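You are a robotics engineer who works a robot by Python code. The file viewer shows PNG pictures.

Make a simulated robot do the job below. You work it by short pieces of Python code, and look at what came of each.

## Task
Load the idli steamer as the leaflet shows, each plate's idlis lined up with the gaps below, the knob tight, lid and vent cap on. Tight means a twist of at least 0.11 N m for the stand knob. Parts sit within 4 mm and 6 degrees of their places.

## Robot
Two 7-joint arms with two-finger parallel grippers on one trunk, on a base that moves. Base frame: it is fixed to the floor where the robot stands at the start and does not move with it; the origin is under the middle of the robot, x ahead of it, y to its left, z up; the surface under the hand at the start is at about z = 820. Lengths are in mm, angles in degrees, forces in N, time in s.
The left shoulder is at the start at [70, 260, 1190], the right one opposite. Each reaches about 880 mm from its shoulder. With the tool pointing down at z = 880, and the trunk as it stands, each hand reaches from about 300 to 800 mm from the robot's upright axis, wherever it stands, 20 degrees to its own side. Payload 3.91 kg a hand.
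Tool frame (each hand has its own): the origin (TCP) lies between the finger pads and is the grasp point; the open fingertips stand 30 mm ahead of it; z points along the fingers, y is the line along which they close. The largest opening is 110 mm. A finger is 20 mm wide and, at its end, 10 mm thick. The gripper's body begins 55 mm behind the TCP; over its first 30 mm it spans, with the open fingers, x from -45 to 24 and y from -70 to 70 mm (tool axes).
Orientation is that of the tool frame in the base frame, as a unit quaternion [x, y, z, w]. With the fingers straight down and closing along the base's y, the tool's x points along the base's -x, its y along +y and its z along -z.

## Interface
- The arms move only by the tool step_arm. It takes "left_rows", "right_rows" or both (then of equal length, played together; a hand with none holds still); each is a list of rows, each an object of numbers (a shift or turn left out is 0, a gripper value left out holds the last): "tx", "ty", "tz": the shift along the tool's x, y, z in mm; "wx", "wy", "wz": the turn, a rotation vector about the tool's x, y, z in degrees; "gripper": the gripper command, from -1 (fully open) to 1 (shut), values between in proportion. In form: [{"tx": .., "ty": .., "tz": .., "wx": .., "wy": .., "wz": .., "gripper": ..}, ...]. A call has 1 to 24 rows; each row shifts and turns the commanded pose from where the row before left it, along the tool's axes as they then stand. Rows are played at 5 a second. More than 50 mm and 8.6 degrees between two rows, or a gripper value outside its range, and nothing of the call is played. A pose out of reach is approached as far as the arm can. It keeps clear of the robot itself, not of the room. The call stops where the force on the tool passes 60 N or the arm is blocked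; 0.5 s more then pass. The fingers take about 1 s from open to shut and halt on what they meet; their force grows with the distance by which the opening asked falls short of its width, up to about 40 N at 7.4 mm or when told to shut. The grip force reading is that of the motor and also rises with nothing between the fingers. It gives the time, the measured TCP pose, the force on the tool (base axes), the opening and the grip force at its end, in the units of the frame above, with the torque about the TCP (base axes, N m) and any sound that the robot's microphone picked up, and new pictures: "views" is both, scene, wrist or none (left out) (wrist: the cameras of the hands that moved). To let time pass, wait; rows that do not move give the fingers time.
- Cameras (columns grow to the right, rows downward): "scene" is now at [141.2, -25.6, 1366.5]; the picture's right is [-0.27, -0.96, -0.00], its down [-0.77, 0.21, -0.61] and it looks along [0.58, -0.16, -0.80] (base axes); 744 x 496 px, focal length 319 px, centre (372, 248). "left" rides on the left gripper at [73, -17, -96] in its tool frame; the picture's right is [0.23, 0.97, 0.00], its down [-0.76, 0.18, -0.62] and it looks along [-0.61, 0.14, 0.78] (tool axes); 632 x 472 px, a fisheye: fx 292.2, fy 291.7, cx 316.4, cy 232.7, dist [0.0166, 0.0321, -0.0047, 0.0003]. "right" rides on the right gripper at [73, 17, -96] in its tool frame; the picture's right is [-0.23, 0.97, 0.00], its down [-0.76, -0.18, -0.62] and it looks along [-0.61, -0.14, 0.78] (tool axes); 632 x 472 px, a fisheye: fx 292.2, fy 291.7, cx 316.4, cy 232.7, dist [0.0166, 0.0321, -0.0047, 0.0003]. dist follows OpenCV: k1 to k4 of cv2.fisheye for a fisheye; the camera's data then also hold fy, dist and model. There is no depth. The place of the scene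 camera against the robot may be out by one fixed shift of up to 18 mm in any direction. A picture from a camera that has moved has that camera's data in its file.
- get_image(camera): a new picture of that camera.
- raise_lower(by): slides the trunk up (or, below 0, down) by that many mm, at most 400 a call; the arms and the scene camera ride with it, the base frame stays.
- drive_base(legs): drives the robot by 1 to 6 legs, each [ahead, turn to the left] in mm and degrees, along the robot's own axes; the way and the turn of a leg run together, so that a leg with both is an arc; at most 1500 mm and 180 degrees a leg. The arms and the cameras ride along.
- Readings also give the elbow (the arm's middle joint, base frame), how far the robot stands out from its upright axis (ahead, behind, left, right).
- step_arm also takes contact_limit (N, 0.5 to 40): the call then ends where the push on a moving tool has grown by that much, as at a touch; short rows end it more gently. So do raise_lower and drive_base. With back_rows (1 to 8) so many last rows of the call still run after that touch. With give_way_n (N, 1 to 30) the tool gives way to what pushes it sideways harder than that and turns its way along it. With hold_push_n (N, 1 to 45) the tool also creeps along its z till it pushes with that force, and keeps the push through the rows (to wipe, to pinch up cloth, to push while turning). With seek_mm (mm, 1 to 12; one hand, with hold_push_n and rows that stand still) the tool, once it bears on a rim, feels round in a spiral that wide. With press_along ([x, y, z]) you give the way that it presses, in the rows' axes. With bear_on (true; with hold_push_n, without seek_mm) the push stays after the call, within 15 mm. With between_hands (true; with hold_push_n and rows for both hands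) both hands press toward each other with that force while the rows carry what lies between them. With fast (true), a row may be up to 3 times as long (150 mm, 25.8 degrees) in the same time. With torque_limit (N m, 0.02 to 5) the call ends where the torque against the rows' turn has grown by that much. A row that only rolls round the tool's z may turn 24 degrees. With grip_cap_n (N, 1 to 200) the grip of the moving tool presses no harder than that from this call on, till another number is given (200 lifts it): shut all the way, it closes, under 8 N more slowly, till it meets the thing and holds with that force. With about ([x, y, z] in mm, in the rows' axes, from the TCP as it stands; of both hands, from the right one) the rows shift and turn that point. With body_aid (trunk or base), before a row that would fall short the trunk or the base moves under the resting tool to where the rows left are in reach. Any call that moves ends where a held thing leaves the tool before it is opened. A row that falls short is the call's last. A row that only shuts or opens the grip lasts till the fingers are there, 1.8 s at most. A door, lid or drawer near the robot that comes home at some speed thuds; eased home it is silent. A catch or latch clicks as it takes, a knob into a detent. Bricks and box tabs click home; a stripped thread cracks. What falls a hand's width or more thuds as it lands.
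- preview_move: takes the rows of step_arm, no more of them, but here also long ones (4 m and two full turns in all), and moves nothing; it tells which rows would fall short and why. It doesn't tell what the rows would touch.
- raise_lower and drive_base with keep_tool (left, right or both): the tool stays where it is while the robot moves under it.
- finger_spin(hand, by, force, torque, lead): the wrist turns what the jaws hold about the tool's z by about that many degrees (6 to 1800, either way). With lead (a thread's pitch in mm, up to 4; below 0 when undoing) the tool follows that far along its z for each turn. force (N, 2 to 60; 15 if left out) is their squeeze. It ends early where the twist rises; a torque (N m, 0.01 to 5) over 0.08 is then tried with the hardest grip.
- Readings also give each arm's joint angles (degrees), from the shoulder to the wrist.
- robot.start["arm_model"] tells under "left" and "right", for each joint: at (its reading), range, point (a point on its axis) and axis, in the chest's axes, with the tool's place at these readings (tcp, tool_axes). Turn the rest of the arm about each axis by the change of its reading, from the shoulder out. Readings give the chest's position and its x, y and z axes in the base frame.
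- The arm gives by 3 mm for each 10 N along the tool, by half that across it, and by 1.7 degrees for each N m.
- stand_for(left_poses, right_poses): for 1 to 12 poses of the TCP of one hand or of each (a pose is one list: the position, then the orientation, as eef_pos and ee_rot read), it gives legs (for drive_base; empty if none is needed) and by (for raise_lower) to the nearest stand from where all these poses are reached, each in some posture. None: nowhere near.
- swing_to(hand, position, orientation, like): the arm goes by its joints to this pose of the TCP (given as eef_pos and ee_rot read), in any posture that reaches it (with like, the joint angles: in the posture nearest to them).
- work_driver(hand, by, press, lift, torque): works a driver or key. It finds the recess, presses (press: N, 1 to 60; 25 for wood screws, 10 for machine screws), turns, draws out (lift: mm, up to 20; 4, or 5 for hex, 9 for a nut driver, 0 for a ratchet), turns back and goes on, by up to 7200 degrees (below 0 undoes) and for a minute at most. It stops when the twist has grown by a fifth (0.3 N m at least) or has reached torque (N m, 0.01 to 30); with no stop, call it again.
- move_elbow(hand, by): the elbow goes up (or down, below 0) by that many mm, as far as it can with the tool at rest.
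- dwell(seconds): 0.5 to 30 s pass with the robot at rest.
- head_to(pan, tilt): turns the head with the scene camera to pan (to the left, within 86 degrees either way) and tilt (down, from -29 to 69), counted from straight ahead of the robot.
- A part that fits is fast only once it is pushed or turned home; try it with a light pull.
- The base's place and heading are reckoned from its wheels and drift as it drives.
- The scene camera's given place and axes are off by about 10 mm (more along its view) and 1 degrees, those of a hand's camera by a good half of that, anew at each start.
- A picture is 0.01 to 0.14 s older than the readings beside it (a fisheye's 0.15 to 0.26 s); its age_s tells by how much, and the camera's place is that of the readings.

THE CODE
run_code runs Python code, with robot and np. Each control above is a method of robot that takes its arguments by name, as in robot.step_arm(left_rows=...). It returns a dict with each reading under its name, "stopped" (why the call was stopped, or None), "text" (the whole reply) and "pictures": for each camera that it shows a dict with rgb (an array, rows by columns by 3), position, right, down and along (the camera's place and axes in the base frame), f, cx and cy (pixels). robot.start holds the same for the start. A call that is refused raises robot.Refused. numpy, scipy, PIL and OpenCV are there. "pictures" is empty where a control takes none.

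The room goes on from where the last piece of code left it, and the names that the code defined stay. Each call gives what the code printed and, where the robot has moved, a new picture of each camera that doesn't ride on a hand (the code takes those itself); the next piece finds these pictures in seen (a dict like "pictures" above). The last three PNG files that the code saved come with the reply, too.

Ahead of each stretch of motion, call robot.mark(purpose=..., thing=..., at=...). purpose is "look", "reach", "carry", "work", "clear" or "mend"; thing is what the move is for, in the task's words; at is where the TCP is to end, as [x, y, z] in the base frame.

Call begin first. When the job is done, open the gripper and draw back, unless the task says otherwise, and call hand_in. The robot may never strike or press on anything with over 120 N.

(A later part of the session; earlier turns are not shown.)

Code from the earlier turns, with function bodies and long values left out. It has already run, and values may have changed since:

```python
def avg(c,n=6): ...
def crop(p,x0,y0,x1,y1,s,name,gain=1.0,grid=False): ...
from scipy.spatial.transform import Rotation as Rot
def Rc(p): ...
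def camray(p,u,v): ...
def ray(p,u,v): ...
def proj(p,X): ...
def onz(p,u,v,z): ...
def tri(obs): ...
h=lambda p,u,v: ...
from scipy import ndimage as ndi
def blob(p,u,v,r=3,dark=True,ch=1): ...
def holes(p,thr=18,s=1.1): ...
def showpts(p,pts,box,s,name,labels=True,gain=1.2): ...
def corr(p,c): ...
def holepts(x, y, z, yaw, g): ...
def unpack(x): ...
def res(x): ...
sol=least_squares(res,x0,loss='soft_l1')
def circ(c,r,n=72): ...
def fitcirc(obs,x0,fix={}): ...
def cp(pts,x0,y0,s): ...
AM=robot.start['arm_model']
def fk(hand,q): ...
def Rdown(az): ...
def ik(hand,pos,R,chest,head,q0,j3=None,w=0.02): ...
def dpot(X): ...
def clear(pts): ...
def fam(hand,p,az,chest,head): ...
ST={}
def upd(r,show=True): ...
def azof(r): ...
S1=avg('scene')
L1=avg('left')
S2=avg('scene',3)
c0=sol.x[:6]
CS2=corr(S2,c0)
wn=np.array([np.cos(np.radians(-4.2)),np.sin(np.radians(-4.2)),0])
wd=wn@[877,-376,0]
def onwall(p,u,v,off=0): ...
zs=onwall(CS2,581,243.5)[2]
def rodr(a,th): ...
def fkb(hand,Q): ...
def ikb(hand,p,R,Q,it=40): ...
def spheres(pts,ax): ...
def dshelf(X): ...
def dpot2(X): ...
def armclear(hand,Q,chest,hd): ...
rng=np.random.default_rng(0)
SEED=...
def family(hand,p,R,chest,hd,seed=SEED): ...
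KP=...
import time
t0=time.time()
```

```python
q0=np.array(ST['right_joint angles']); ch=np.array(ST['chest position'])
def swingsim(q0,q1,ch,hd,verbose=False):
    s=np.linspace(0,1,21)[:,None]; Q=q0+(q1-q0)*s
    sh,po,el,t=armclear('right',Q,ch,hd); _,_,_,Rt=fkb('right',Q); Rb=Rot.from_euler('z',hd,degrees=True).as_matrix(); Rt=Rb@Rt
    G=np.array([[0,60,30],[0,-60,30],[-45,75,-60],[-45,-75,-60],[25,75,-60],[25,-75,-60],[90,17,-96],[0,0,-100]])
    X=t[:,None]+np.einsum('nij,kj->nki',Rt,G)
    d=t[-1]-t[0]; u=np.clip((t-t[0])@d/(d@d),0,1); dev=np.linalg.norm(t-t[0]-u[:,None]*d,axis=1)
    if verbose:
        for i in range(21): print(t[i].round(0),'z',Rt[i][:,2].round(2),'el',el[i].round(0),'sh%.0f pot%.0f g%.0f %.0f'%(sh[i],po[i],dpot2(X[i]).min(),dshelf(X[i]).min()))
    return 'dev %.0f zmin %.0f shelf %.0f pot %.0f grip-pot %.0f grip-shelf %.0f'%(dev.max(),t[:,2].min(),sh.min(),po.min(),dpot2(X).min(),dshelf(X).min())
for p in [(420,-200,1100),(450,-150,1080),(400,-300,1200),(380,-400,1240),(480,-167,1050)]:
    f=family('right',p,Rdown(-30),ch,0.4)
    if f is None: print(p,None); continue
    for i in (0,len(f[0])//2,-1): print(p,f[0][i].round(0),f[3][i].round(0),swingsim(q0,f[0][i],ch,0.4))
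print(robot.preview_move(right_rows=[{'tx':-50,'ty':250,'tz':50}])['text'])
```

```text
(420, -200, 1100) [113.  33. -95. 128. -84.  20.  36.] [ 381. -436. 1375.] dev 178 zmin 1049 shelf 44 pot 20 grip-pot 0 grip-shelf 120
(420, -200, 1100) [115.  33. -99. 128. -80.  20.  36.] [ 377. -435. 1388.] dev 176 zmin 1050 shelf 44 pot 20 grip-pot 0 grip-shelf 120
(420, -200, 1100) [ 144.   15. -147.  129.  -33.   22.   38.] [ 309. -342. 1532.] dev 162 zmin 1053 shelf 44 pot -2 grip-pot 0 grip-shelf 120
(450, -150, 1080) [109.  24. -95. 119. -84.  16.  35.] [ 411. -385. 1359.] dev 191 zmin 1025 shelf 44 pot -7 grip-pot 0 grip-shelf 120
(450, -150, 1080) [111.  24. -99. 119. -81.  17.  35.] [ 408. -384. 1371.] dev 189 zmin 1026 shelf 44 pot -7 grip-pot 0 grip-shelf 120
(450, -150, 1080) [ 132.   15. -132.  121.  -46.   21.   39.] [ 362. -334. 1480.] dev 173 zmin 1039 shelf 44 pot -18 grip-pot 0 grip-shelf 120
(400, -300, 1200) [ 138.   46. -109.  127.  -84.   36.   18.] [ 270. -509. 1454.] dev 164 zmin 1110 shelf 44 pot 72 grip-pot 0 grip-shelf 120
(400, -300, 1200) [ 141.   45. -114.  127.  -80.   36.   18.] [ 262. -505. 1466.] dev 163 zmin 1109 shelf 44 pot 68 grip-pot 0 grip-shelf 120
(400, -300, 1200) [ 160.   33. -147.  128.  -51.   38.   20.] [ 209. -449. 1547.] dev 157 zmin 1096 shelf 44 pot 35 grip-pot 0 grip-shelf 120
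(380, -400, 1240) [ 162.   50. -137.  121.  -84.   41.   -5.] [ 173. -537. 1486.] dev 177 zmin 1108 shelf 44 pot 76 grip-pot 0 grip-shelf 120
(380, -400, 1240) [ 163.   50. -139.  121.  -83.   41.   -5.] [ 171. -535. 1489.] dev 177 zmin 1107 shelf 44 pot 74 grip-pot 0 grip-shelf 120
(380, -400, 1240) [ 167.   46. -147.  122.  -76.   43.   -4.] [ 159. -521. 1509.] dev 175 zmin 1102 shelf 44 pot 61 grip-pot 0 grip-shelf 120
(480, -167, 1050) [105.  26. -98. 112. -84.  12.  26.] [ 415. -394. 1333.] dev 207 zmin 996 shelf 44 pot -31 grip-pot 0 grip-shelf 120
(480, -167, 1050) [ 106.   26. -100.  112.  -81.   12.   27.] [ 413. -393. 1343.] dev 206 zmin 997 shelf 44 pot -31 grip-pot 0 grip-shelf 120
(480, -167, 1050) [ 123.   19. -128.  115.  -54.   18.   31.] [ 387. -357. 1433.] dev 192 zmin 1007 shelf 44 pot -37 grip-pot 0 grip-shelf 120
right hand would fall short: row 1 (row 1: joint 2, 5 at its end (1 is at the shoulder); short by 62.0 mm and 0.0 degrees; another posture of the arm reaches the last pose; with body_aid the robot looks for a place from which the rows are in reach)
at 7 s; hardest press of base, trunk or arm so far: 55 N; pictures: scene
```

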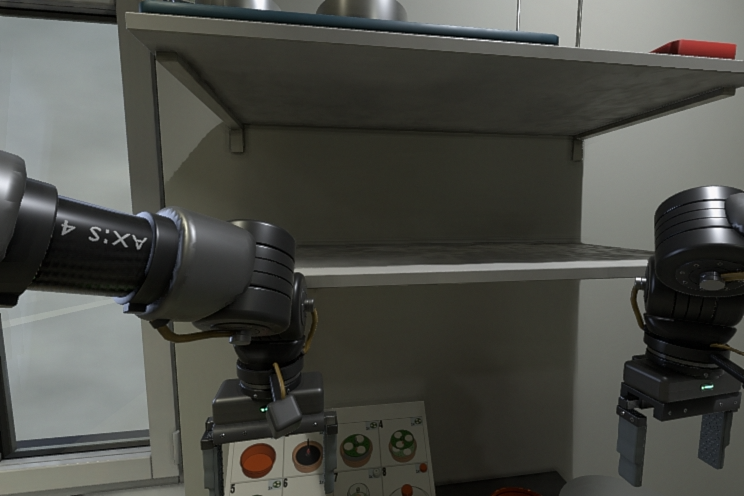

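```python
f=family('right',(400,-300,1200),Rdown(-30),ch,0.4); print(swingsim(q0,f[0][0],ch,0.4,True))
for bx,hd,cz in [(75,14,1280),(75,14,1320),(50,20,1280),(50,20,1320),(90,8,1300)]:
    c=np.array([bx,bx*np.tan(np.radians(hd/2)),cz]); s=f'{bx},{hd},{cz}: '
    for n,p in KP.items():
        f=family('right',p,Rdown(-10),c,hd)
        s+=f'{n} -- | ' if f is None else f'{n} sh{f[1].min():.0f}..{f[1].max():.0f} pot{f[2].min():.0f}..{f[2].max():.0f} | '
    print(s)
```

```text
[ 450. -443. 1239.] z [ 0.  0. -1.] el [ 199. -489. 1522.] sh44 pot207 g91 120
[ 423. -481. 1246.] z [ 0.05  0.04 -1.  ] el [ 157. -516. 1515.] sh76 pot218 g104 129
[ 396. -510. 1243.] z [ 0.09  0.09 -0.99] el [ 119. -540. 1499.] sh108 pot226 g111 149
[ 373. -530. 1232.] z [ 0.12  0.16 -0.98] el [  87. -563. 1476.] sh136 pot232 g115 173
[ 354. -541. 1215.] z [ 0.15  0.23 -0.96] el [  62. -582. 1448.] sh159 pot223 g107 199
[ 342. -543. 1194.] z [ 0.18  0.31 -0.93] el [  45. -599. 1416.] sh178 pot207 g93 223
[ 336. -537. 1173.] z [ 0.19  0.38 -0.9 ] el [  36. -613. 1382.] sh192 pot187 g72 243
[ 337. -523. 1152.] z [ 0.19  0.46 -0.87] el [  37. -624. 1348.] sh200 pot163 g46 259
[ 342. -503. 1135.] z [ 0.18  0.53 -0.83] el [  45. -632. 1316.] sh205 pot138 g17 268
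[ 351. -478. 1122.] z [ 0.16  0.58 -0.8 ] el [  62. -637. 1289.] sh201 pot113 g0 272
[ 361. -451. 1113.] z [ 0.12  0.63 -0.77] el [  84. -638. 1268.] sh189 pot92 g0 271
[ 372. -421. 1110.] z [ 0.08  0.65 -0.75] el [ 112. -637. 1254.] sh174 pot80 g0 265
[ 381. -392. 1111.] z [ 0.03  0.66 -0.75] el [ 142. -632. 1248.] sh156 pot77 g0 255
[ 389. -364. 1116.] z [-0.02  0.64 -0.76] el [ 173. -625. 1250.] sh138 pot72 g9 243
[ 394. -339. 1123.] z [-0.07  0.61 -0.79] el [ 203. -615. 1261.] sh121 pot79 g42 231
[ 398. -319. 1131.] z [-0.1   0.55 -0.83] el [ 230. -602. 1280.] sh107 pot97 g56 221
[ 400. -303. 1142.] z [-0.12  0.47 -0.87] el [ 253. -587. 1306.] sh99 pot120 g66 215
[ 401. -293. 1153.] z [-0.11  0.37 -0.92] el [ 269. -570. 1338.] sh99 pot145 g90 213
[ 401. -290. 1166.] z [-0.09  0.26 -0.96] el [ 278. -551. 1375.] sh97 pot167 g85 199
[ 401. -292. 1182.] z [-0.05  0.13 -0.99] el [ 278. -531. 1414.] sh98 pot189 g83 170
[ 400. -300. 1200.] z [-0. -0. -1.] el [ 270. -509. 1454.] sh106 pot211 g90 142
dev 164 zmin 1110 shelf 44 pot 72 grip-pot 0 grip-shelf 120
75,14,1280: stand sh11..152 pot50..160 | standhi sh-45..63 pot124..174 | C sh75..195 pot-17..68 | B sh38..175 pot78..217 | A sh40..178 pot177..265 | knob sh72..190 pot196..248 | cap sh83..184 pot197..241 | lid sh-25..109 pot147..233 | lidup sh-56..63 pot156..230 | mid sh7..79 pot80..80 | bowl sh71..159 pot24..66 | b1000 sh27..75 pot95..95 | b1085 sh-7..6 pot139..139 | 
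75,14,1320: stand sh7..149 pot47..160 | standhi sh-57..61 pot130..174 | C sh68..202 pot-19..68 | B sh42..173 pot63..227 | A sh37..176 pot180..280 | knob sh71..175 pot212..268 | cap sh85..169 pot217..260 | lid sh-28..101 pot155..253 | lidup sh-57..61 pot164..255 | mid sh-9..77 pot80..80 | bowl sh57..139 pot43..69 | b1000 sh10..72 pot95..95 | b1085 sh-20..3 pot139..139 | 
50,20,1280: stand sh17..155 pot47..160 | standhi sh-39..63 pot125..174 | C sh78..201 pot-17..64 | B sh44..176 pot75..217 | A sh35..179 pot181..269 | knob sh65..190 pot199..257 | cap sh88..183 pot199..244 | lid sh-18..109 pot149..234 | lidup sh-53..63 pot157..233 | mid sh24..81 pot80..80 | bowl sh78..158 pot26..65 | b1000 sh37..76 pot95..95 | b1085 sh1..6 pot139..139 | 
50,20,1320: stand sh7..150 pot47..160 | standhi sh-52..61 pot128..174 | C sh68..196 pot-6..65 | B sh48..174 pot60..224 | A sh34..177 pot182..285 | knob sh65..174 pot215..276 | cap sh85..169 pot218..263 | lid sh-28..102 pot156..257 | lidup sh-57..61 pot165..258 | mid sh4..79 pot80..80 | bowl sh62..136 pot46..67 | b1000 sh18..71 pot95..95 | b1085 sh-13..5 pot139..139 | 
90,8,1300: stand sh6..152 pot48..160 | standhi sh-47..62 pot128..174 | C sh66..197 pot-17..73 | B sh32..176 pot65..224 | A sh47..183 pot173..261 | knob sh90..187 pot207..251 | cap sh102..180 pot215..246 | lid sh-34..107 pot150..255 | lidup sh-55..62 pot159..242 | mid sh-8..78 pot80..80 | bowl sh64..153 pot30..65 | b1000 sh12..73 pot95..95 | b1085 sh-17..5 pot139..139 |
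at 7 s; hardest press of base, trunk or arm so far: 55 N; pictures: none, as the robot has not moved
```

```python
from scipy.spatial.transform import Slerp
def pose(hand='right'): return np.array(ST[hand+'_eef_pos'],float),Rot.from_quat(ST[hand+'_ee_rot']).as_matrix()
def mkpath(p0,R0_,wps,R1,vmax=38,wmax=7.5,rnd=25,rot=(0,1),nmin=2,ease=True):
    Pw=np.array([p0]+[np.array(w,float) for w in wps]); seg=np.linalg.norm(np.diff(Pw,axis=0),axis=1); L=np.r_[0,np.cumsum(seg)]
    n=400; s=np.linspace(0,L[-1],n); D=np.c_[[np.interp(s,L,Pw[:,k]) for k in range(3)]].T
    if len(Pw)>2 and rnd>0:
        w=max(1,min(n-2,int(rnd/(L[-1]/n)))); E=np.vstack([2*D[0]-D[w:0:-1],D,2*D[-1]-D[-2:-w-2:-1]])
        D=ndi.uniform_filter1d(E,2*w+1,axis=0)[w:-w]
    ang=np.degrees(np.linalg.norm(Rot.from_matrix(R0_.T@R1).as_rotvec())); sl=Slerp([0,1],Rot.from_matrix([R0_,R1]))
    fr=np.clip((np.linspace(0,1,n)-rot[0])/(rot[1]-rot[0]),0,1)
    cost=np.r_[0,np.cumsum(np.maximum(np.linalg.norm(np.diff(D,axis=0),axis=1)/vmax,np.diff(fr)*ang/wmax)+1e-9)]
    N=max(nmin,int(np.ceil(cost[-1]+(1.4 if ease else 0)))); wt=np.ones(N)
    if ease and N>=4: wt[0]=.55; wt[-1]=.35; wt[-2]=.75
    u=np.interp(np.cumsum(wt)/wt.sum()*cost[-1],cost,np.arange(n))
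    return [(np.array([np.interp(k,np.arange(n),D[:,j]) for j in range(3)]),sl(np.interp(k,np.arange(n),fr)).as_matrix()) for k in u]
def torows(p0,R0_,path,grip=None):
    rows=[];p,R=p0,R0_
    for i,(pn,Rn) in enumerate(path):
        t=R.T@(pn-p); w=np.degrees(Rot.from_matrix(R.T@Rn).as_rotvec())
        row=dict(zip(('tx','ty','tz','wx','wy','wz'),[round(float(v),3) for v in np.r_[t,w]]))
        if grip is not None: row['gripper']=float(grip)
        rows.append(row); p,R=pn,Rn
    return rows
def g_of(gap): return 1-2*gap/110.
pL,RL=pose('left')
for az in (180,160,200):
    pathL=mkpath(pL,RL,[(470,30,1215),(380,220,1170)],Rdown(az)); rowsL=torows(pL,RL,pathL)
    print(az,len(rowsL),robot.preview_move(left_rows=rowsL)['text'])
c13=np.array([-1.2,0,1300])
for p in [(300,-300,1150),(330,-250,1150),(330,-300,1180),(370,-250,1150),(400,-250,1150),(350,-330,1120),(380,-330,1150)]:
    f=family('right',p,Rdown(-30),c13,0.4)
    if f is None: print(p,None); continue
    for i in (0,-1): print(p,f[0][i].round(0),f[3][i].round(0),swingsim(q0,f[0][i],c13,0.4))
```

```text
180 9 every row is in reach
160 9 left hand would fall short: row 5, 6, 7, 8, 9 (row 5: joint 3, 7 at its end (1 is at the shoulder); short by 12.0 mm and 1.0 degrees; another posture of the arm reaches the last pose; with body_aid the robot looks for a place from which the rows are in reach)
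200 9 every row is in reach
(300, -300, 1150) None
(330, -250, 1150) None
(330, -300, 1180) None
(370, -250, 1150) [114.  42. -93. 142. -84.  22.  41.] [ 347. -489. 1423.] dev 167 zmin 1114 shelf 50 pot 91 grip-pot 0 grip-shelf 76
(370, -250, 1150) [ 147.   26. -147.  140.  -39.   17.   36.] [ 283. -406. 1579.] dev 160 zmin 1107 shelf 50 pot 58 grip-pot 0 grip-shelf 76
(400, -250, 1150) [115.  41. -97. 134. -84.  20.  33.] [ 350. -484. 1425.] dev 176 zmin 1105 shelf 50 pot 76 grip-pot 0 grip-shelf 76
(400, -250, 1150) [ 145.   25. -147.  134.  -40.   19.   33.] [ 294. -404. 1571.] dev 167 zmin 1100 shelf 50 pot 47 grip-pot 0 grip-shelf 76
(350, -330, 1120) [ 136.   51. -131.  144.  -66.   13.   26.] [ 266. -537. 1469.] dev 171 zmin 1083 shelf 50 pot 63 grip-pot 0 grip-shelf 76
(350, -330, 1120) [ 144.   44. -147.  143.  -54.   11.   24.] [ 260. -510. 1514.] dev 167 zmin 1077 shelf 50 pot 48 grip-pot 0 grip-shelf 76
(380, -330, 1150) [ 123.   55. -106.  137.  -84.   21.   22.] [ 282. -549. 1424.] dev 177 zmin 1108 shelf 50 pot 91 grip-pot 0 grip-shelf 76
(380, -330, 1150) [ 147.   42. -147.  137.  -54.   19.   20.] [ 252. -499. 1532.] dev 172 zmin 1092 shelf 50 pot 59 grip-pot 0 grip-shelf 76
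at 7 s; hardest press of base, trunk or arm so far: 55 N; pictures: scene
```

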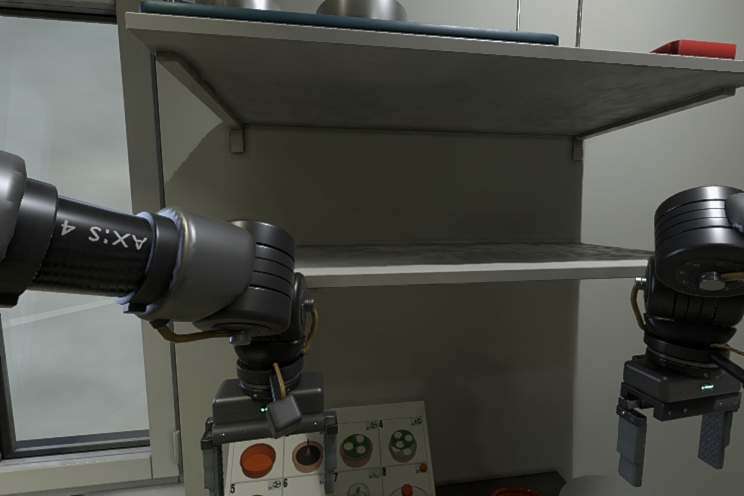

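```python
pR,RR=pose('right')
cF=np.array([49,9,1300.])
for pre in [(300,-440,1238),(300,-440,1190),(280,-470,1200)]:
  for azp in (180,215):
    rowsR=torows(pR,RR,mkpath(pR,RR,[pre],Rdown(azp)))
    Q,e=ikb('right',np.array(pre)-ch,Rdown(azp),q0[None].copy())
    print(pre,azp,robot.preview_move(right_rows=rowsR)['text'],Q.round(0),e.round(1),[np.round(v,0) for v in armclear('right',Q,cF,20)])
    if azp==215:
      for p in [(500,-170,1080),(540,-167,1030),(470,-200,1120)]:
        f=family('right',p,Rdown(-10),cF,20)
        if f is None: print(p,None); continue
        for i in (0,len(f[0])//2): print('    ',p,f[0][i].round(0),f[3][i].round(0),swingsim(Q[0],f[0][i],cF,20))
```

```text
(300, -440, 1238) 180 every row is in reach [[  6. 128.  20. 132. -79.  45. 141.]] [0.] [array([29.]), array([282.]), array([[ 307., -482., 1545.]]), array([[ 483., -302., 1290.]])]
(300, -440, 1238) 215 every row is in reach [[  7. 130.  17. 132. -76.  45. 106.]] [0.] [array([29.]), array([285.]), array([[ 300., -477., 1554.]]), array([[ 483., -302., 1290.]])]
     (500, -170, 1080) [ 107.   55. -101.  142.  -84.    8.   27.] [ 524. -404. 1366.] dev 88 zmin 1073 shelf -5 pot 99 grip-pot 52 grip-shelf 62
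     (500, -170, 1080) [ 113.   53. -111.  142.  -78.    7.   27.] [ 520. -401. 1389.] dev 85 zmin 1072 shelf -20 pot 99 grip-pot 48 grip-shelf 62
     (540, -167, 1030) [  96.   54. -100.  130.  -84.   -0.   16.] [ 532. -400. 1322.] dev 94 zmin 1028 shelf 14 pot 73 grip-pot 26 grip-shelf 62
     (540, -167, 1030) [  99.   54. -104.  130.  -82.   -0.   16.] [ 532. -399. 1331.] dev 93 zmin 1028 shelf 14 pot 73 grip-pot 27 grip-shelf 62
(470, -200, 1120) None
(300, -440, 1190) 180 every row is in reach [[  3. 123.  19. 137. -76.  37. 146.]] [0.] [array([21.]), array([245.]), array([[ 328., -496., 1518.]]), array([[ 483., -302., 1242.]])]
(300, -440, 1190) 215 every row is in reach [[  4. 125.  16. 137. -74.  37. 111.]] [0.] [array([21.]), array([245.]), array([[ 322., -491., 1527.]]), array([[ 483., -302., 1242.]])]
     (500, -170, 1080) [ 107.   55. -101.  142.  -84.    8.   27.] [ 524. -404. 1366.] dev 73 zmin 1070 shelf -5 pot 94 grip-pot 45 grip-shelf 102
     (500, -170, 1080) [ 113.   53. -111.  142.  -78.    7.   27.] [ 520. -401. 1389.] dev 70 zmin 1069 shelf -20 pot 94 grip-pot 44 grip-shelf 102
     (540, -167, 1030) [  96.   54. -100.  130.  -84.   -0.   16.] [ 532. -400. 1322.] dev 78 zmin 1026 shelf 20 pot 70 grip-pot 21 grip-shelf 102
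     (540, -167, 1030) [  99.   54. -104.  130.  -82.   -0.   16.] [ 532. -399. 1331.] dev 76 zmin 1026 shelf 20 pot 69 grip-pot 18 grip-shelf 102
(470, -200, 1120) None
(280, -470, 1200) 180 every row is in reach [[ 11. 121.  12. 135. -83.  39. 138.]] [0.] [array([27.]), array([239.]), array([[ 303., -515., 1505.]]), array([[ 474., -337., 1252.]])]
(280, -470, 1200) 215 every row is in reach [[ 12. 124.   9. 135. -80.  39. 103.]] [0.] [array([27.]), array([239.]), array([[ 296., -510., 1515.]]), array([[ 474., -337., 1252.]])]
     (500, -170, 1080) [ 107.   55. -101.  142.  -84.    8.   27.] [ 524. -404. 1366.] dev 69 zmin 1072 shelf -5 pot 95 grip-pot 37 grip-shelf 100
     (500, -170, 1080) [ 113.   53. -111.  142.  -78.    7.   27.] [ 520. -401. 1389.] dev 66 zmin 1071 shelf -20 pot 94 grip-pot 39 grip-shelf 100
     (540, -167, 1030) [  96.   54. -100.  130.  -84.   -0.   16.] [ 532. -400. 1322.] dev 72 zmin 1028 shelf 20 pot 71 grip-pot 25 grip-shelf 100
     (540, -167, 1030) [  99.   54. -104.  130.  -82.   -0.   16.] [ 532. -399. 1331.] dev 71 zmin 1027 shelf 20 pot 71 grip-pot 23 grip-shelf 100
(470, -200, 1120) None
at 7 s; hardest press of base, trunk or arm so far: 55 N; pictures: scene
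```

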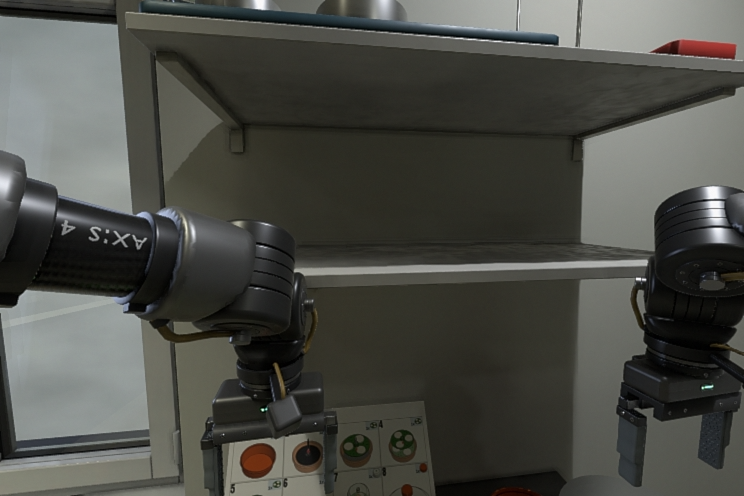

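```python
for bx,hd,cz in [(0,20,1250),(0,20,1290),(20,20,1250),(20,20,1290),(30,16,1280),(10,24,1280)]:
    c=np.array([bx,bx*np.tan(np.radians(hd/2)),cz]); s=f'{bx},{hd},{cz}: '
    for n,p in KP.items():
        f=family('right',p,Rdown(-10),c,hd)
        s+=f'{n} -- | ' if f is None else f'{n} sh{f[1].min():.0f}..{f[1].max():.0f} pot{f[2].min():.0f}..{f[2].max():.0f}'+(f' j4 {f[0][:,3].min():.0f}..{f[0][:,3].max():.0f}' if n in('bowl','cap') else '')+' | '
    print(s)
```

```text
0,20,1250: stand sh36..162 pot43..155 | standhi sh13..77 pot119..174 | C sh82..210 pot-10..68 | B sh58..190 pot49..187 | A sh68..193 pot170..267 | knob sh118..205 pot212..249 | cap sh133..203 pot225..244 j4 32..55 | lid sh17..113 pot144..226 | lidup sh1..70 pot150..224 | mid sh46..90 pot80..80 | bowl sh117..172 pot24..48 j4 21..50 | b1000 sh60..84 pot95..95 | b1085 sh10..11 pot139..139 | 
0,20,1290: stand sh21..162 pot45..160 | standhi sh-1..73 pot122..174 | C sh70..217 pot-2..70 | B sh51..192 pot44..202 | A sh63..194 pot172..282 | knob sh116..193 pot229..266 | cap sh133..198 pot250..261 j4 17..49 | lid sh5..111 pot150..247 | lidup sh-12..67 pot158..247 | mid sh29..86 pot80..80 | bowl sh106..157 pot49..51 j4 16..46 | b1000 sh44..78 pot95..95 | b1085 sh6..9 pot139..139 | 
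20,20,1250: stand sh30..158 pot43..155 | standhi sh-2..72 pot119..174 | C sh80..203 pot-14..66 | B sh57..187 pot60..188 | A sh54..189 pot173..263 | knob sh92..203 pot201..250 | cap sh112..198 pot205..238 j4 45..62 | lid sh3..111 pot142..221 | lidup sh-17..67 pot149..219 | mid sh42..87 pot80..80 | bowl sh104..173 pot10..55 j4 40..58 | b1000 sh54..80 pot95..95 | b1085 sh8..9 pot139..139 | 
20,20,1290: stand sh16..158 pot44..160 | standhi sh-18..68 pot123..174 | C sh70..211 pot-11..68 | B sh51..184 pot53..204 | A sh50..188 pot175..278 | knob sh93..190 pot216..266 | cap sh110..186 pot224..255 j4 37..57 | lid sh-11..109 pot150..244 | lidup sh-31..63 pot158..243 | mid sh24..84 pot80..80 | bowl sh90..154 pot31..59 j4 34..54 | b1000 sh37..76 pot95..95 | b1085 sh1..7 pot139..139 | 
30,16,1280: stand sh20..158 pot44..160 | standhi sh-12..69 pot122..174 | C sh68..207 pot-14..70 | B sh53..186 pot52..197 | A sh58..191 pot172..272 | knob sh100..194 pot214..261 | cap sh122..191 pot227..248 j4 32..54 | lid sh-3..109 pot148..236 | lidup sh-23..65 pot155..237 | mid sh22..84 pot80..80 | bowl sh93..160 pot24..57 j4 34..55 | b1000 sh38..77 pot95..95 | b1085 sh2..8 pot139..139 | 
10,24,1280: stand sh20..158 pot44..159 | standhi sh-15..68 pot122..174 | C sh78..207 pot-9..64 | B sh54..184 pot56..201 | A sh45..186 pot178..275 | knob sh90..194 pot210..260 | cap sh100..189 pot215..255 j4 45..62 | lid sh-11..109 pot149..240 | lidup sh-32..64 pot157..237 | mid sh36..85 pot80..80 | bowl sh93..159 pot26..58 j4 36..55 | b1000 sh45..78 pot95..95 | b1085 sh6..7 pot139..139 |
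at 7 s; hardest press of base, trunk or arm so far: 55 N; pictures: none, as the robot has not moved
```

```python
cF=np.array([9,2,1248.])
for pre,azp in [((330,-400,1238),215),((340,-350,1220),230),((300,-440,1238),215),((320,-380,1200),230)]:
    rowsR=torows(pR,RR,mkpath(pR,RR,[pre],Rdown(azp)))
    Q,e=ikb('right',np.array(pre)-ch,Rdown(azp),q0[None].copy())
    print(pre,azp,robot.preview_move(right_rows=rowsR)['text'][:60],Q.round(0),e.round(1),[np.round(v,0) for v in armclear('right',Q,cF,20)])
    for p in [(520,-130,1040),(560,-160,1020),(594,-167,1010),(480,-120,1050)]:
        f=family('right',p,Rdown(-10),cF,20)
        if f is None: print(p,None); continue
        for i in (len(f[0])//2,): print('    ',p,f[0][i].round(0),f[3][i].round(0),swingsim(Q[0],f[0][i],cF,20))
```

```text
(330, -400, 1238) 215 every row is in reach [[ -2. 134.  25. 131. -69.  45. 115.]] [0.] [array([50.]), array([254.]), array([[ 288., -452., 1520.]]), array([[ 457., -261., 1238.]])]
     (520, -130, 1040) [ 109.   47. -104.  126.  -82.   10.   18.] [ 504. -365. 1331.] dev 113 zmin 1027 shelf 37 pot 49 grip-pot 3 grip-shelf 115
     (560, -160, 1020) [ 106.   50. -106.  117.  -82.    8.    6.] [ 498. -386. 1313.] dev 117 zmin 1006 shelf 45 pot 33 grip-pot 0 grip-shelf 115
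     (594, -167, 1010) [ 103.   50. -105.  108.  -83.    7.   -3.] [ 502. -382. 1303.] dev 121 zmin 995 shelf 40 pot 24 grip-pot 0 grip-shelf 115
     (480, -120, 1050) [ 110.   45. -102.  135.  -82.   12.   29.] [ 505. -354. 1343.] dev 108 zmin 1039 shelf 27 pot 54 grip-pot 9 grip-shelf 115
(340, -350, 1220) 230 every row is in reach [[ -9. 137.  32. 135. -61.  42. 114.]] [0.] [array([61.]), array([259.]), array([[ 314., -424., 1530.]]), array([[ 449., -210., 1220.]])]
     (520, -130, 1040) [ 109.   47. -104.  126.  -82.   10.   18.] [ 504. -365. 1331.] dev 122 zmin 1026 shelf 37 pot 51 grip-pot 5 grip-shelf 131
     (560, -160, 1020) [ 106.   50. -106.  117.  -82.    8.    6.] [ 498. -386. 1313.] dev 128 zmin 1006 shelf 50 pot 36 grip-pot 0 grip-shelf 130
     (594, -167, 1010) [ 103.   50. -105.  108.  -83.    7.   -3.] [ 502. -382. 1303.] dev 133 zmin 994 shelf 44 pot 27 grip-pot 0 grip-shelf 128
     (480, -120, 1050) [ 110.   45. -102.  135.  -82.   12.   29.] [ 505. -354. 1343.] dev 115 zmin 1039 shelf 27 pot 52 grip-pot 10 grip-shelf 133
(300, -440, 1238) 215 every row is in reach [[  7. 130.  17. 132. -76.  45. 106.]] [0.] [array([61.]), array([240.]), array([[ 260., -484., 1502.]]), array([[ 443., -309., 1238.]])]
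     (520, -130, 1040) [ 109.   47. -104.  126.  -82.   10.   18.] [ 504. -365. 1331.] dev 97 zmin 1028 shelf 37 pot 50 grip-pot 2 grip-shelf 117
     (560, -160, 1020) [ 106.   50. -106.  117.  -82.    8.    6.] [ 498. -386. 1313.] dev 98 zmin 1008 shelf 55 pot 34 grip-pot 0 grip-shelf 117
     (594, -167, 1010) [ 103.   50. -105.  108.  -83.    7.   -3.] [ 502. -382. 1303.] dev 101 zmin 997 shelf 49 pot 26 grip-pot 0 grip-shelf 117
     (480, -120, 1050) [ 110.   45. -102.  135.  -82.   12.   29.] [ 505. -354. 1343.] dev 93 zmin 1040 shelf 27 pot 57 grip-pot 8 grip-shelf 117
(320, -380, 1200) 230 every row is in reach [[ -5. 132.  26. 139. -64.  39. 110.]] [0.] [array([69.]), array([225.]), array([[ 305., -454., 1510.]]), array([[ 441., -245., 1200.]])]
     (520, -130, 1040) [ 109.   47. -104.  126.  -82.   10.   18.] [ 504. -365. 1331.] dev 96 zmin 1025 shelf 37 pot 50 grip-pot 0 grip-shelf 156
     (560, -160, 1020) [ 106.   50. -106.  117.  -82.    8.    6.] [ 498. -386. 1313.] dev 100 zmin 1005 shelf 55 pot 35 grip-pot 0 grip-shelf 155
     (594, -167, 1010) [ 103.   50. -105.  108.  -83.    7.   -3.] [ 502. -382. 1303.] dev 104 zmin 993 shelf 58 pot 27 grip-pot 0 grip-shelf 154
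     (480, -120, 1050) [ 110.   45. -102.  135.  -82.   12.   29.] [ 505. -354. 1343.] dev 90 zmin 1037 shelf 27 pot 51 grip-pot 13 grip-shelf 156
at 7 s; hardest press of base, trunk or arm so far: 55 N; pictures: scene
```

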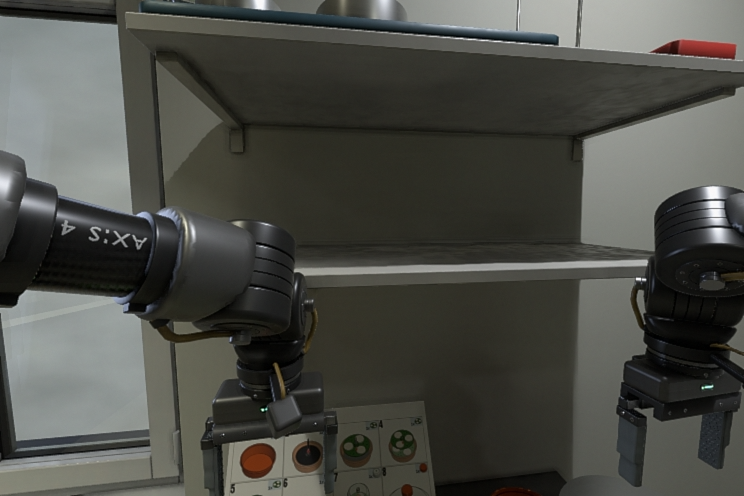

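```python
GP=np.array([[0,60,30],[0,-60,30],[-45,75,-60],[-45,-75,-60],[25,75,-60],[25,-75,-60],[-45,0,-60],[-45,60,-120],[-45,-60,-120],[25,60,-120],[25,-60,-120],[95,17,-96],[75,17,-80],[0,0,-100]])
def swingscore(qa,qb,c,hd):
    s=np.linspace(0,1,21)[:,None]; Q=qa+(qb-qa)*s
    sh,po,el,t=armclear('right',Q,c,hd); Rt=Rot.from_euler('z',hd,degrees=True).as_matrix()@fkb('right',Q)[3]
    X=t[:,None]+np.einsum('nij,kj->nki',Rt,GP)
    d=t[-1]-t[0]; u=np.clip((t-t[0])@d/(d@d),0,1); dev=np.linalg.norm(t-t[0]-u[:,None]*d,axis=1).max()
    return min(sh.min(),po.min(),dpot2(X).min(),dshelf(X).min()),dev,min(t[0,2],t[-1,2])-t[:,2].min(),sh.min(),dpot2(X).min()
for cz,hd in ((1248,20),(1290,20),(1290,23)):
    c=np.array([9,2,cz*1.]); out=[]
    pres=[]
    for pre in [(x,y,z) for x in (300,340,380) for y in (-440,-380,-320) for z in (1238,1280)]:
        Q,e=ikb('right',np.array(pre)-ch,Rdown(215),q0[None].copy())
        if e[0]<1 and Q[0,3]<140 and Q[0,1]<145: pres.append((pre,Q[0]))
    for p in [(x,y,z) for x in (450,490,530) for y in (-100,-170,-240) for z in (1050,1080,1110,1140)]:
        f=family('right',p,Rdown(-10),c,hd,SEED[:12])
        if f is None or f[0][0,3]>141: continue
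        for pre,qa in pres:
            sc=swingscore(qa,f[0][0],c,hd)
            if sc[1]<190 and sc[2]<42: out.append((np.round(sc),pre,p,f[0][0].round(0)))
    out.sort(key=lambda o:-o[0][0]); print(cz,hd)
    for o in out[:5]: print('  ',*o)
```

```text
1248 20
   [38. 99. 16. 38. 47.] (300, -320, 1280) (490, -240, 1110) [ 136.   62. -120.  135.  -84.   22.    8.]
   [ 38. 123.  20.  38.  38.] (340, -320, 1280) (490, -240, 1110) [ 136.   62. -120.  135.  -84.   22.    8.]
   [37. 96. 20. 38. 37.] (300, -380, 1280) (490, -240, 1110) [ 136.   62. -120.  135.  -84.   22.    8.]
   [ 35. 111.   7.  35.  38.] (300, -320, 1280) (490, -170, 1080) [ 118.   53. -105.  135.  -84.   17.   21.]
   [34. 80. 25. 38. 34.] (300, -380, 1238) (490, -240, 1110) [ 136.   62. -120.  135.  -84.   22.    8.]
1290 20
   [39. 82.  7. 39. 40.] (300, -380, 1238) (490, -240, 1080) [ 117.   65. -112.  135.  -84.   10.    9.]
   [39. 98.  5. 39. 43.] (300, -380, 1280) (490, -240, 1080) [ 117.   65. -112.  135.  -84.   10.    9.]
   [ 39. 104.   3.  39.  50.] (300, -320, 1280) (490, -240, 1080) [ 117.   65. -112.  135.  -84.   10.    9.]
   [ 39. 131.   6.  39.  41.] (340, -320, 1280) (490, -240, 1080) [ 117.   65. -112.  135.  -84.   10.    9.]
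   [ 38. 119.   9.  39.  38.] (340, -320, 1238) (490, -240, 1080) [ 117.   65. -112.  135.  -84.   10.    9.]
1290 23
   [ 39. 104.   1.  58.  39.] (300, -320, 1280) (490, -240, 1050) [ 113.   70. -112.  137.  -84.    5.    9.]
   [39. 79.  7. 39. 45.] (300, -380, 1238) (490, -240, 1080) [ 123.   69. -117.  138.  -84.   10.   10.]
   [39. 95.  6. 39. 46.] (300, -380, 1280) (490, -240, 1080) [ 123.   69. -117.  138.  -84.   10.   10.]
   [ 39. 101.   3.  39.  54.] (300, -320, 1280) (490, -240, 1080) [ 123.   69. -117.  138.  -84.   10.   10.]
   [ 34. 108.   1.  39.  34.] (300, -320, 1280) (530, -240, 1050) [ 111.   68. -111.  128.  -84.    5.    1.]
at 7 s; hardest press of base, trunk or arm so far: 55 N; pictures: none, as the robot has not moved
```

```python
c=np.array([9,2,1248.]); hd=20; out=[]
pres=[]
for pre in [(300,-380,1238),(320,-400,1250),(330,-350,1260),(350,-400,1260)]:
    Q,e=ikb('right',np.array(pre)-ch,Rdown(215),q0[None].copy()); pres.append((pre,Q[0]))
for p in [(x,y,z) for x in (460,500,540) for y in (-130,-180,-230) for z in (1070,1100,1130)]:
  for tilt in (15,30):
    Rt=Rot.from_rotvec(np.radians(tilt)*np.array([np.cos(np.radians(-15)),np.sin(np.radians(-15)),0])).as_matrix()@Rdown(-20)
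    f=family('right',p,Rt,c,hd,SEED[:16])
    if f is None: continue
    i=np.argmin(abs(f[0][:,4]+72))
    if f[0][i,3]>138 or f[0][i,2]<-138: continue
    for pre,qa in pres:
        sc=swingscore(qa,f[0][i],c,hd)
        if sc[1]<190 and sc[2]<40: out.append((np.round(sc),pre,p,tilt,f[0][i].round(0),f[3][i].round(0)))
out.sort(key=lambda o:-o[0][0])
for o in out[:12]: print('  ',*o)
```

```text
[56. 85.  4. 56. 57.] (300, -380, 1238) (500, -180, 1130) 30 [117.  77. -92. 137. -71.  17.  18.] [ 383. -524. 1298.]
   [ 54. 120.   3.  56.  55.] (330, -350, 1260) (500, -180, 1130) 30 [117.  77. -92. 137. -71.  17.  18.] [ 383. -524. 1298.]
   [50. 85.  0. 67. 50.] (300, -380, 1238) (500, -180, 1100) 30 [ 98.  78. -78. 138. -72.  13.  16.] [ 387. -525. 1270.]
   [ 47. 117.   0.  67.  47.] (330, -350, 1260) (500, -180, 1100) 30 [ 98.  78. -78. 138. -72.  13.  16.] [ 387. -525. 1270.]
   [46. 99.  7. 56. 46.] (320, -400, 1250) (500, -180, 1130) 30 [117.  77. -92. 137. -71.  17.  18.] [ 383. -524. 1298.]
   [42. 98.  1. 59. 42.] (320, -400, 1250) (500, -180, 1100) 30 [ 98.  78. -78. 138. -72.  13.  16.] [ 387. -525. 1270.]
   [41. 87.  0. 41. 41.] (300, -380, 1238) (540, -180, 1100) 30 [ 99.  76. -80. 129. -72.  13.   9.] [ 401. -514. 1272.]
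   [40. 87.  7. 45. 40.] (300, -380, 1238) (500, -130, 1100) 15 [ 118.   58. -101.  135.  -74.   13.   30.] [ 460. -433. 1350.]
   [40. 90.  1. 40. 49.] (300, -380, 1238) (540, -130, 1100) 30 [ 96.  68. -78. 130. -72.   9.  17.] [ 439. -478. 1274.]
   [ 40. 104.   3.  40.  41.] (320, -400, 1250) (540, -130, 1100) 30 [ 96.  68. -78. 130. -72.   9.  17.] [ 439. -478. 1274.]
   [ 40. 125.   1.  40.  51.] (330, -350, 1260) (540, -130, 1100) 30 [ 96.  68. -78. 130. -72.   9.  17.] [ 439. -478. 1274.]
   [ 39. 120.   6.  45.  39.] (330, -350, 1260) (500, -130, 1100) 15 [ 118.   58. -101.  135.  -74.   13.   30.] [ 460. -433. 1350.]
at 7 s; hardest press of base, trunk or arm so far: 55 N; pictures: none, as the robot has not moved
```

```python
pL,RL=pose('left'); pR,RR=pose('right')
pathL=mkpath(pL,RL,[(470,30,1215),(380,220,1170)],Rdown(195)); rowsL=torows(pL,RL,pathL)
pathR=mkpath(pR,RR,[(300,-380,1238)],Rdown(215),nmin=len(pathL)); rowsR=torows(pR,RR,pathR,g_of(45))
print(len(rowsL),len(rowsR),robot.preview_move(left_rows=rowsL,right_rows=rowsR)['text'])
def simq(hand,path,q,chest,hd):
    Rb=Rot.from_euler('z',hd,degrees=True).as_matrix(); Q=np.array(q,float)[None]; out=[]
    for p,R in path:
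        Q,e=ikb(hand,Rb.T@(p-chest),Rb.T@R,Q,8); out.append(Q[0])
    return np.array(out)
print('pred',simq('right',pathR,q0,ch,0.4)[-1],simq('left',pathL,ST['left_joint angles'],ch,0.4)[-1])
robot.mark(purpose='mend',thing='hands back from the shelf',at=[300,-380,1238])
r=upd(robot.step_arm(left_rows=rowsL,right_rows=rowsR)); print(r['text'])
```

```text
9 9 every row is in reach
pred [  2.16 132.49  27.96 138.03 -68.57  47.15 123.15] [ 153.96   23.37 -139.06  133.49  -41.1    32.07 -156.85]
t 9.2 stop: None | pos [299.0, -380.5, 1237.9] az -144.8 F [0.0, -0.4, -0.3] T [0.01, 0.05, 0.0] gap 45.5 gf 0.0 
   q [2.4, 132.8, 27.9, 138.6, -68.0, 47.1, 123.7] el [88.4, -531.5, 1514.2] chest [-0.1, -0.8, 1249.2]
clock: 9.2
left_eef_pos: [379.4, 217.8, 1168.2]
left_ee_rot: [-0.13, 0.992, -0.003, -0.001]
left_wrist_force: [0.1, 0.5, 0.4]
left_ft_torque: [0.04, -0.02, 0.01]
left_finger_gap: 110.0
left_grip_force: 0.2
left_joint angles: [145.6, 30.2, -124.6, 134.2, -55.1, 31.7, -156.0]
left_elbow: [271.7, 430.1, 1517.5]
right_eef_pos: [299.0, -380.5, 1237.9]
right_ee_rot: [-0.302, 0.953, -0.001, 0.0]
right_wrist_force: [0.0, -0.4, -0.3]
right_ft_torque: [0.01, 0.05, 0.0]
right_finger_gap: 45.5
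right_grip_force: 0.0
right_joint angles: [2.4, 132.8, 27.9, 138.6, -68.0, 47.1, 123.7]
right_elbow: [88.4, -531.5, 1514.2]
left joints allow a turn about the tool's z of: [10.0, -320.0]
right joints allow a turn about the tool's z of: [50.0, -290.0]
the left wrist leant on something, up to 5 N
trunk travel left (down, up): [-758.0, 182.0]
robot x, y, heading: [-1.1, 0.6, 0.5]
stands out: [428.0, 284.0, 505.0, 607.0]
chest position: [-0.1, -0.8, 1249.2]
chest axes: [[1.0, 0.0056, 0.0], [-0.0056, 1.0, 0.0004], [0.0, -0.0004, 1.0]]
head pan, tilt: [-12.0, 5.1]
hardest press of base, trunk or arm so far: 55 N
stops so far: 2
at 9 s; hardest press of base, trunk or arm so far: 55 N; pictures: scene
```

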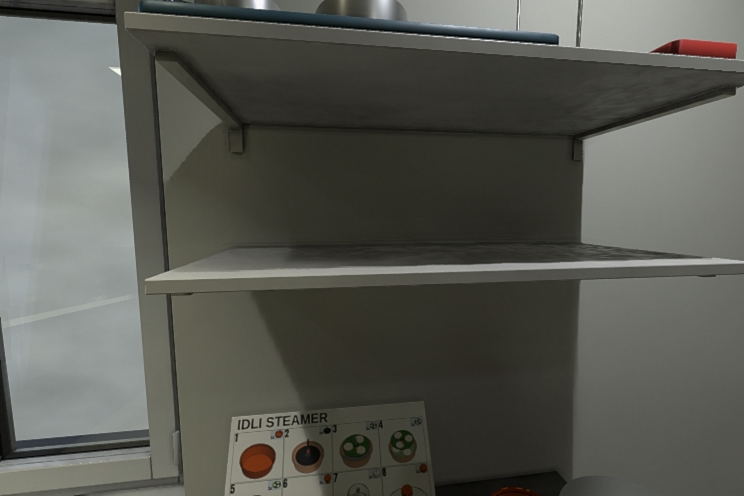

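```python
VW={}
def snap(name,c='right',n=4):
    p=avg(c,n); p['cam']=c
    if c!='scene': p['tcp'],p['Rt']=pose(c)
    VW[name]=p; return p
R2=snap('R2'); L2=snap('L2','left'); S3=avg('scene',3)
CS3=corr(S3,c0)
for uv in [(183,294),(708,275)]: print('bracket',onwall(CS3,*uv,280))
print('shelf ends',onwall(CS3,146,293,320),onwall(CS3,743,275,320))
robot.mark(purpose='reach',thing='stand',at=[421,-253,1238])
r=upd(robot.drive_base(legs=[[10,20]])); print(r['robot x, y, heading'])
if not r['stopped']:
    robot.mark(purpose='look',thing='idli steamer parts',at=list(r['right_eef_pos']))
    r=upd(robot.head_to(pan=-32,tilt=48))
    R3=snap('R3'); L3=snap('L3','left'); S4=snap('S4','scene')
    crop(R3,0,0,632,472,2,'a.png',1.2); crop(L3,0,0,632,472,2,'b.png',1.2)
```

```text
bracket [ 633.34  129.13 1406.57]
bracket [ 575.05 -664.67 1412.34]
shelf ends [ 595.1   154.62 1418.5 ] [ 534.75 -667.3  1419.77]
t 11.2 stop: None | pos [422.0, -249.7, 1237.0] az -124.8 F [-0.8, -0.4, -0.7] T [-0.01, 0.01, 0.0] gap 45.5 gf 0.1 
   q [2.3, 132.8, 27.9, 138.5, -68.0, 47.1, 123.6] el [276.7, -462.0, 1516.8] chest [10.9, 2.9, 1249.6]
[9.6, -0.0, 20.3]
t 12.7 stop: None | pos [423.6, -251.2, 1238.1] az -124.8 F [0.7, -0.5, 0.3] T [0.0, -0.03, -0.02] gap 45.5 gf 0.1 
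   q [2.3, 132.8, 27.9, 138.5, -68.0, 47.1, 123.6] el [276.7, -462.0, 1516.8] chest [10.8, 1.8, 1248.6]
at 13 s; hardest press of base, trunk or arm so far: 55 N; pictures: scene, a.png, b.png
```

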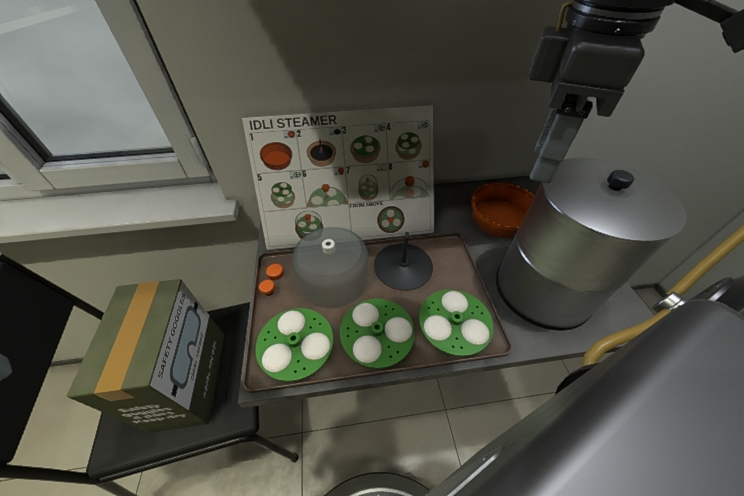

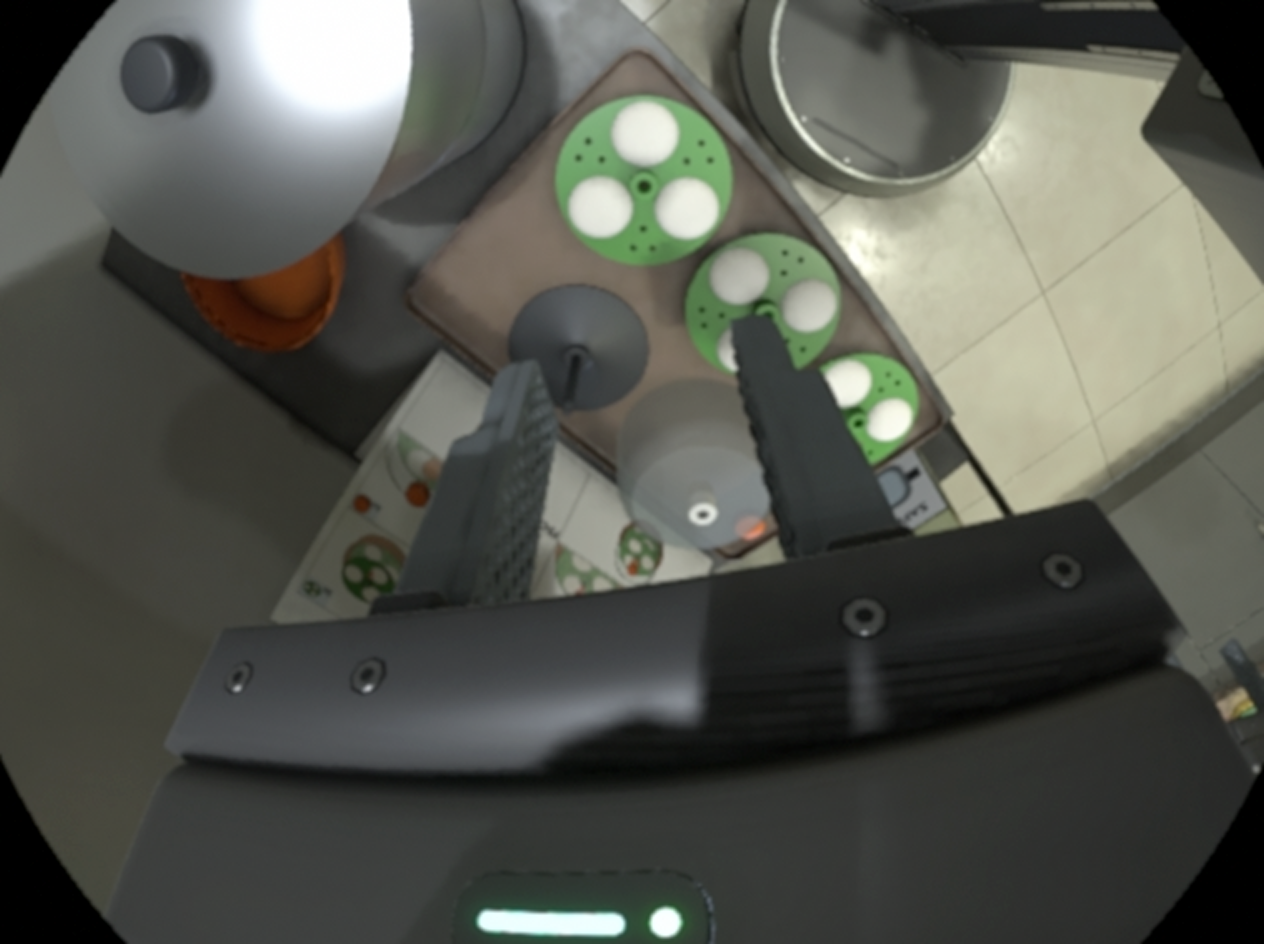

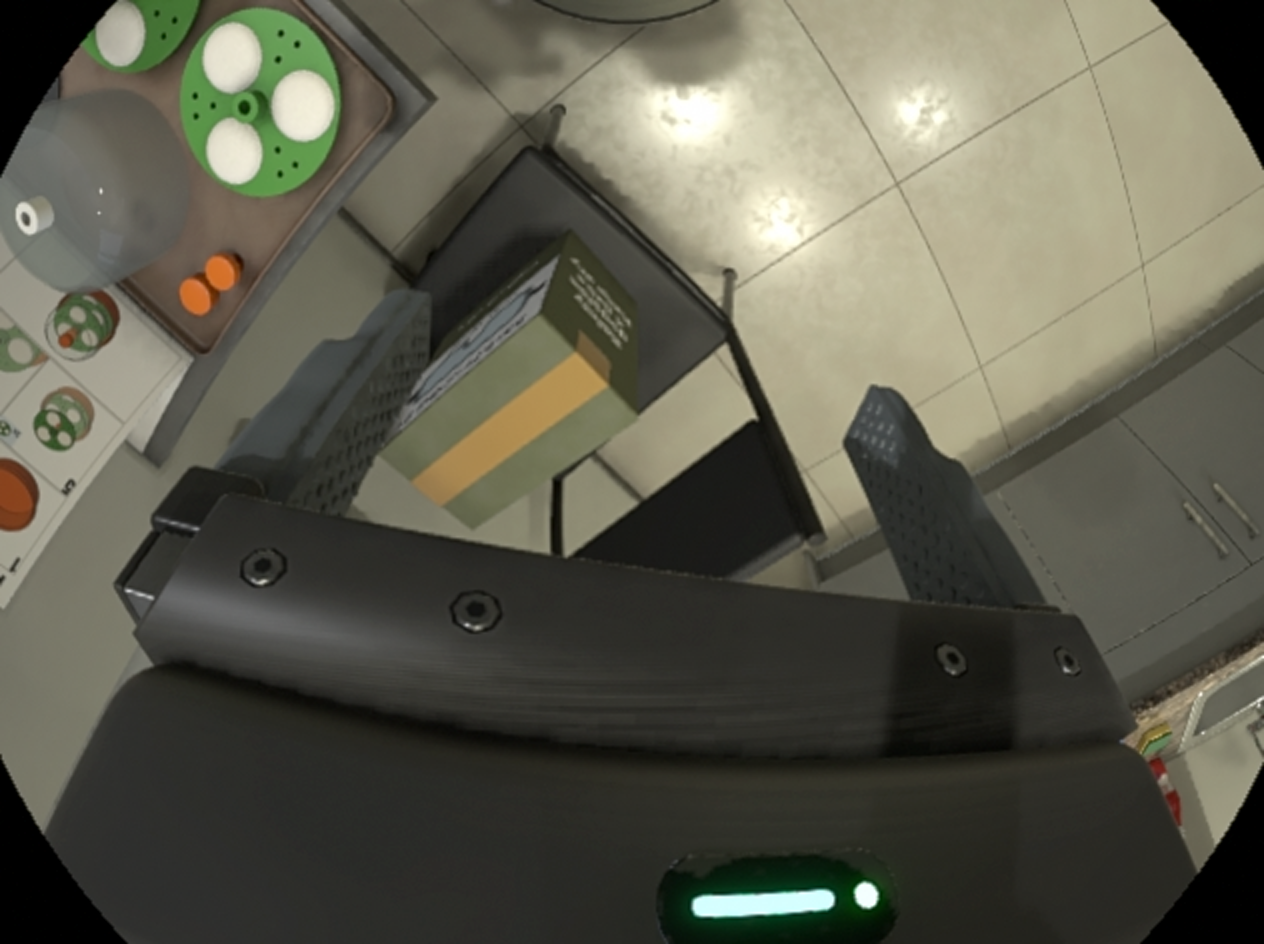

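```python
CH=np.array([10.8,2.3,1249.]); HD=20.3
q0=np.array(ST['right_joint angles'])
Rt=Rot.from_rotvec(np.radians(30)*np.array([np.cos(np.radians(-15)),np.sin(np.radians(-15)),0])).as_matrix()@Rdown(-20)
pS=(500,-180,1120)
f=family('right',pS,Rt,CH,HD); i=np.argmin(abs(f[0][:,4]+70)); q1=f[0][i]
print(q1.round(0),np.round(swingscore(q0,q1,CH,HD)))
print('family ends',np.round(swingscore(q0,f[0][0],CH,HD)),np.round(swingscore(q0,f[0][-1],CH,HD)),f[0][-1].round(0))
if swingscore(q0,q1,CH,HD)[0]>45:
    robot.mark(purpose='reach',thing='stand',at=list(pS))
    r=upd(robot.swing_to(hand='right',position=list(pS),orientation=[float(v) for v in Rot.from_matrix(Rt).as_quat()],like=[float(v) for v in q1])); print(r['text'][-500:])
    R4=snap('R4'); crop(R4,0,0,632,472,2,'a.png',1.2)
```

```text
[116.  78. -93. 138. -70.  16.  17.] [56. 83.  2. 59. 56.]
family ends [60. 75.  0. 60. 61.] [34. 80.  7. 57. 34.] [ 157.   72. -146.  138.  -53.   14.   16.]
t 17.1 stop: None | pos [501.1, -180.1, 1120.2] az -19.4 F [-1.2, -0.2, -0.6] T [0.04, -0.02, -0.01] gap 45.5 gf 0.2 
   q [109.1, 78.7, -85.0, 138.3, -72.2, 15.7, 17.7] el [386.2, -526.9, 1284.7] chest [10.8, 1.8, 1248.7]
01]
right_finger_gap: 45.5
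right_grip_force: 0.2
right_joint angles: [109.1, 78.7, -85.0, 138.3, -72.2, 15.7, 17.7]
right_elbow: [386.2, -526.9, 1284.7]
trunk travel left (down, up): [-759.0, 181.0]
robot x, y, heading: [9.5, -0.0, 20.3]
stands out: [431.0, 284.0, 505.0, 694.0]
chest position: [10.8, 1.8, 1248.7]
chest axes: [[0.9368, 0.3499, -0.0001], [-0.3499, 0.9368, 0.0001], [0.0001, -0.0001, 1.0]]
head pan, tilt: [-31.9, 47.9]
hardest press of base, trunk or arm so far: 55 N
stops so far: 2
at 17 s; hardest press of base, trunk or arm so far: 55 N; pictures: scene, a.png
```

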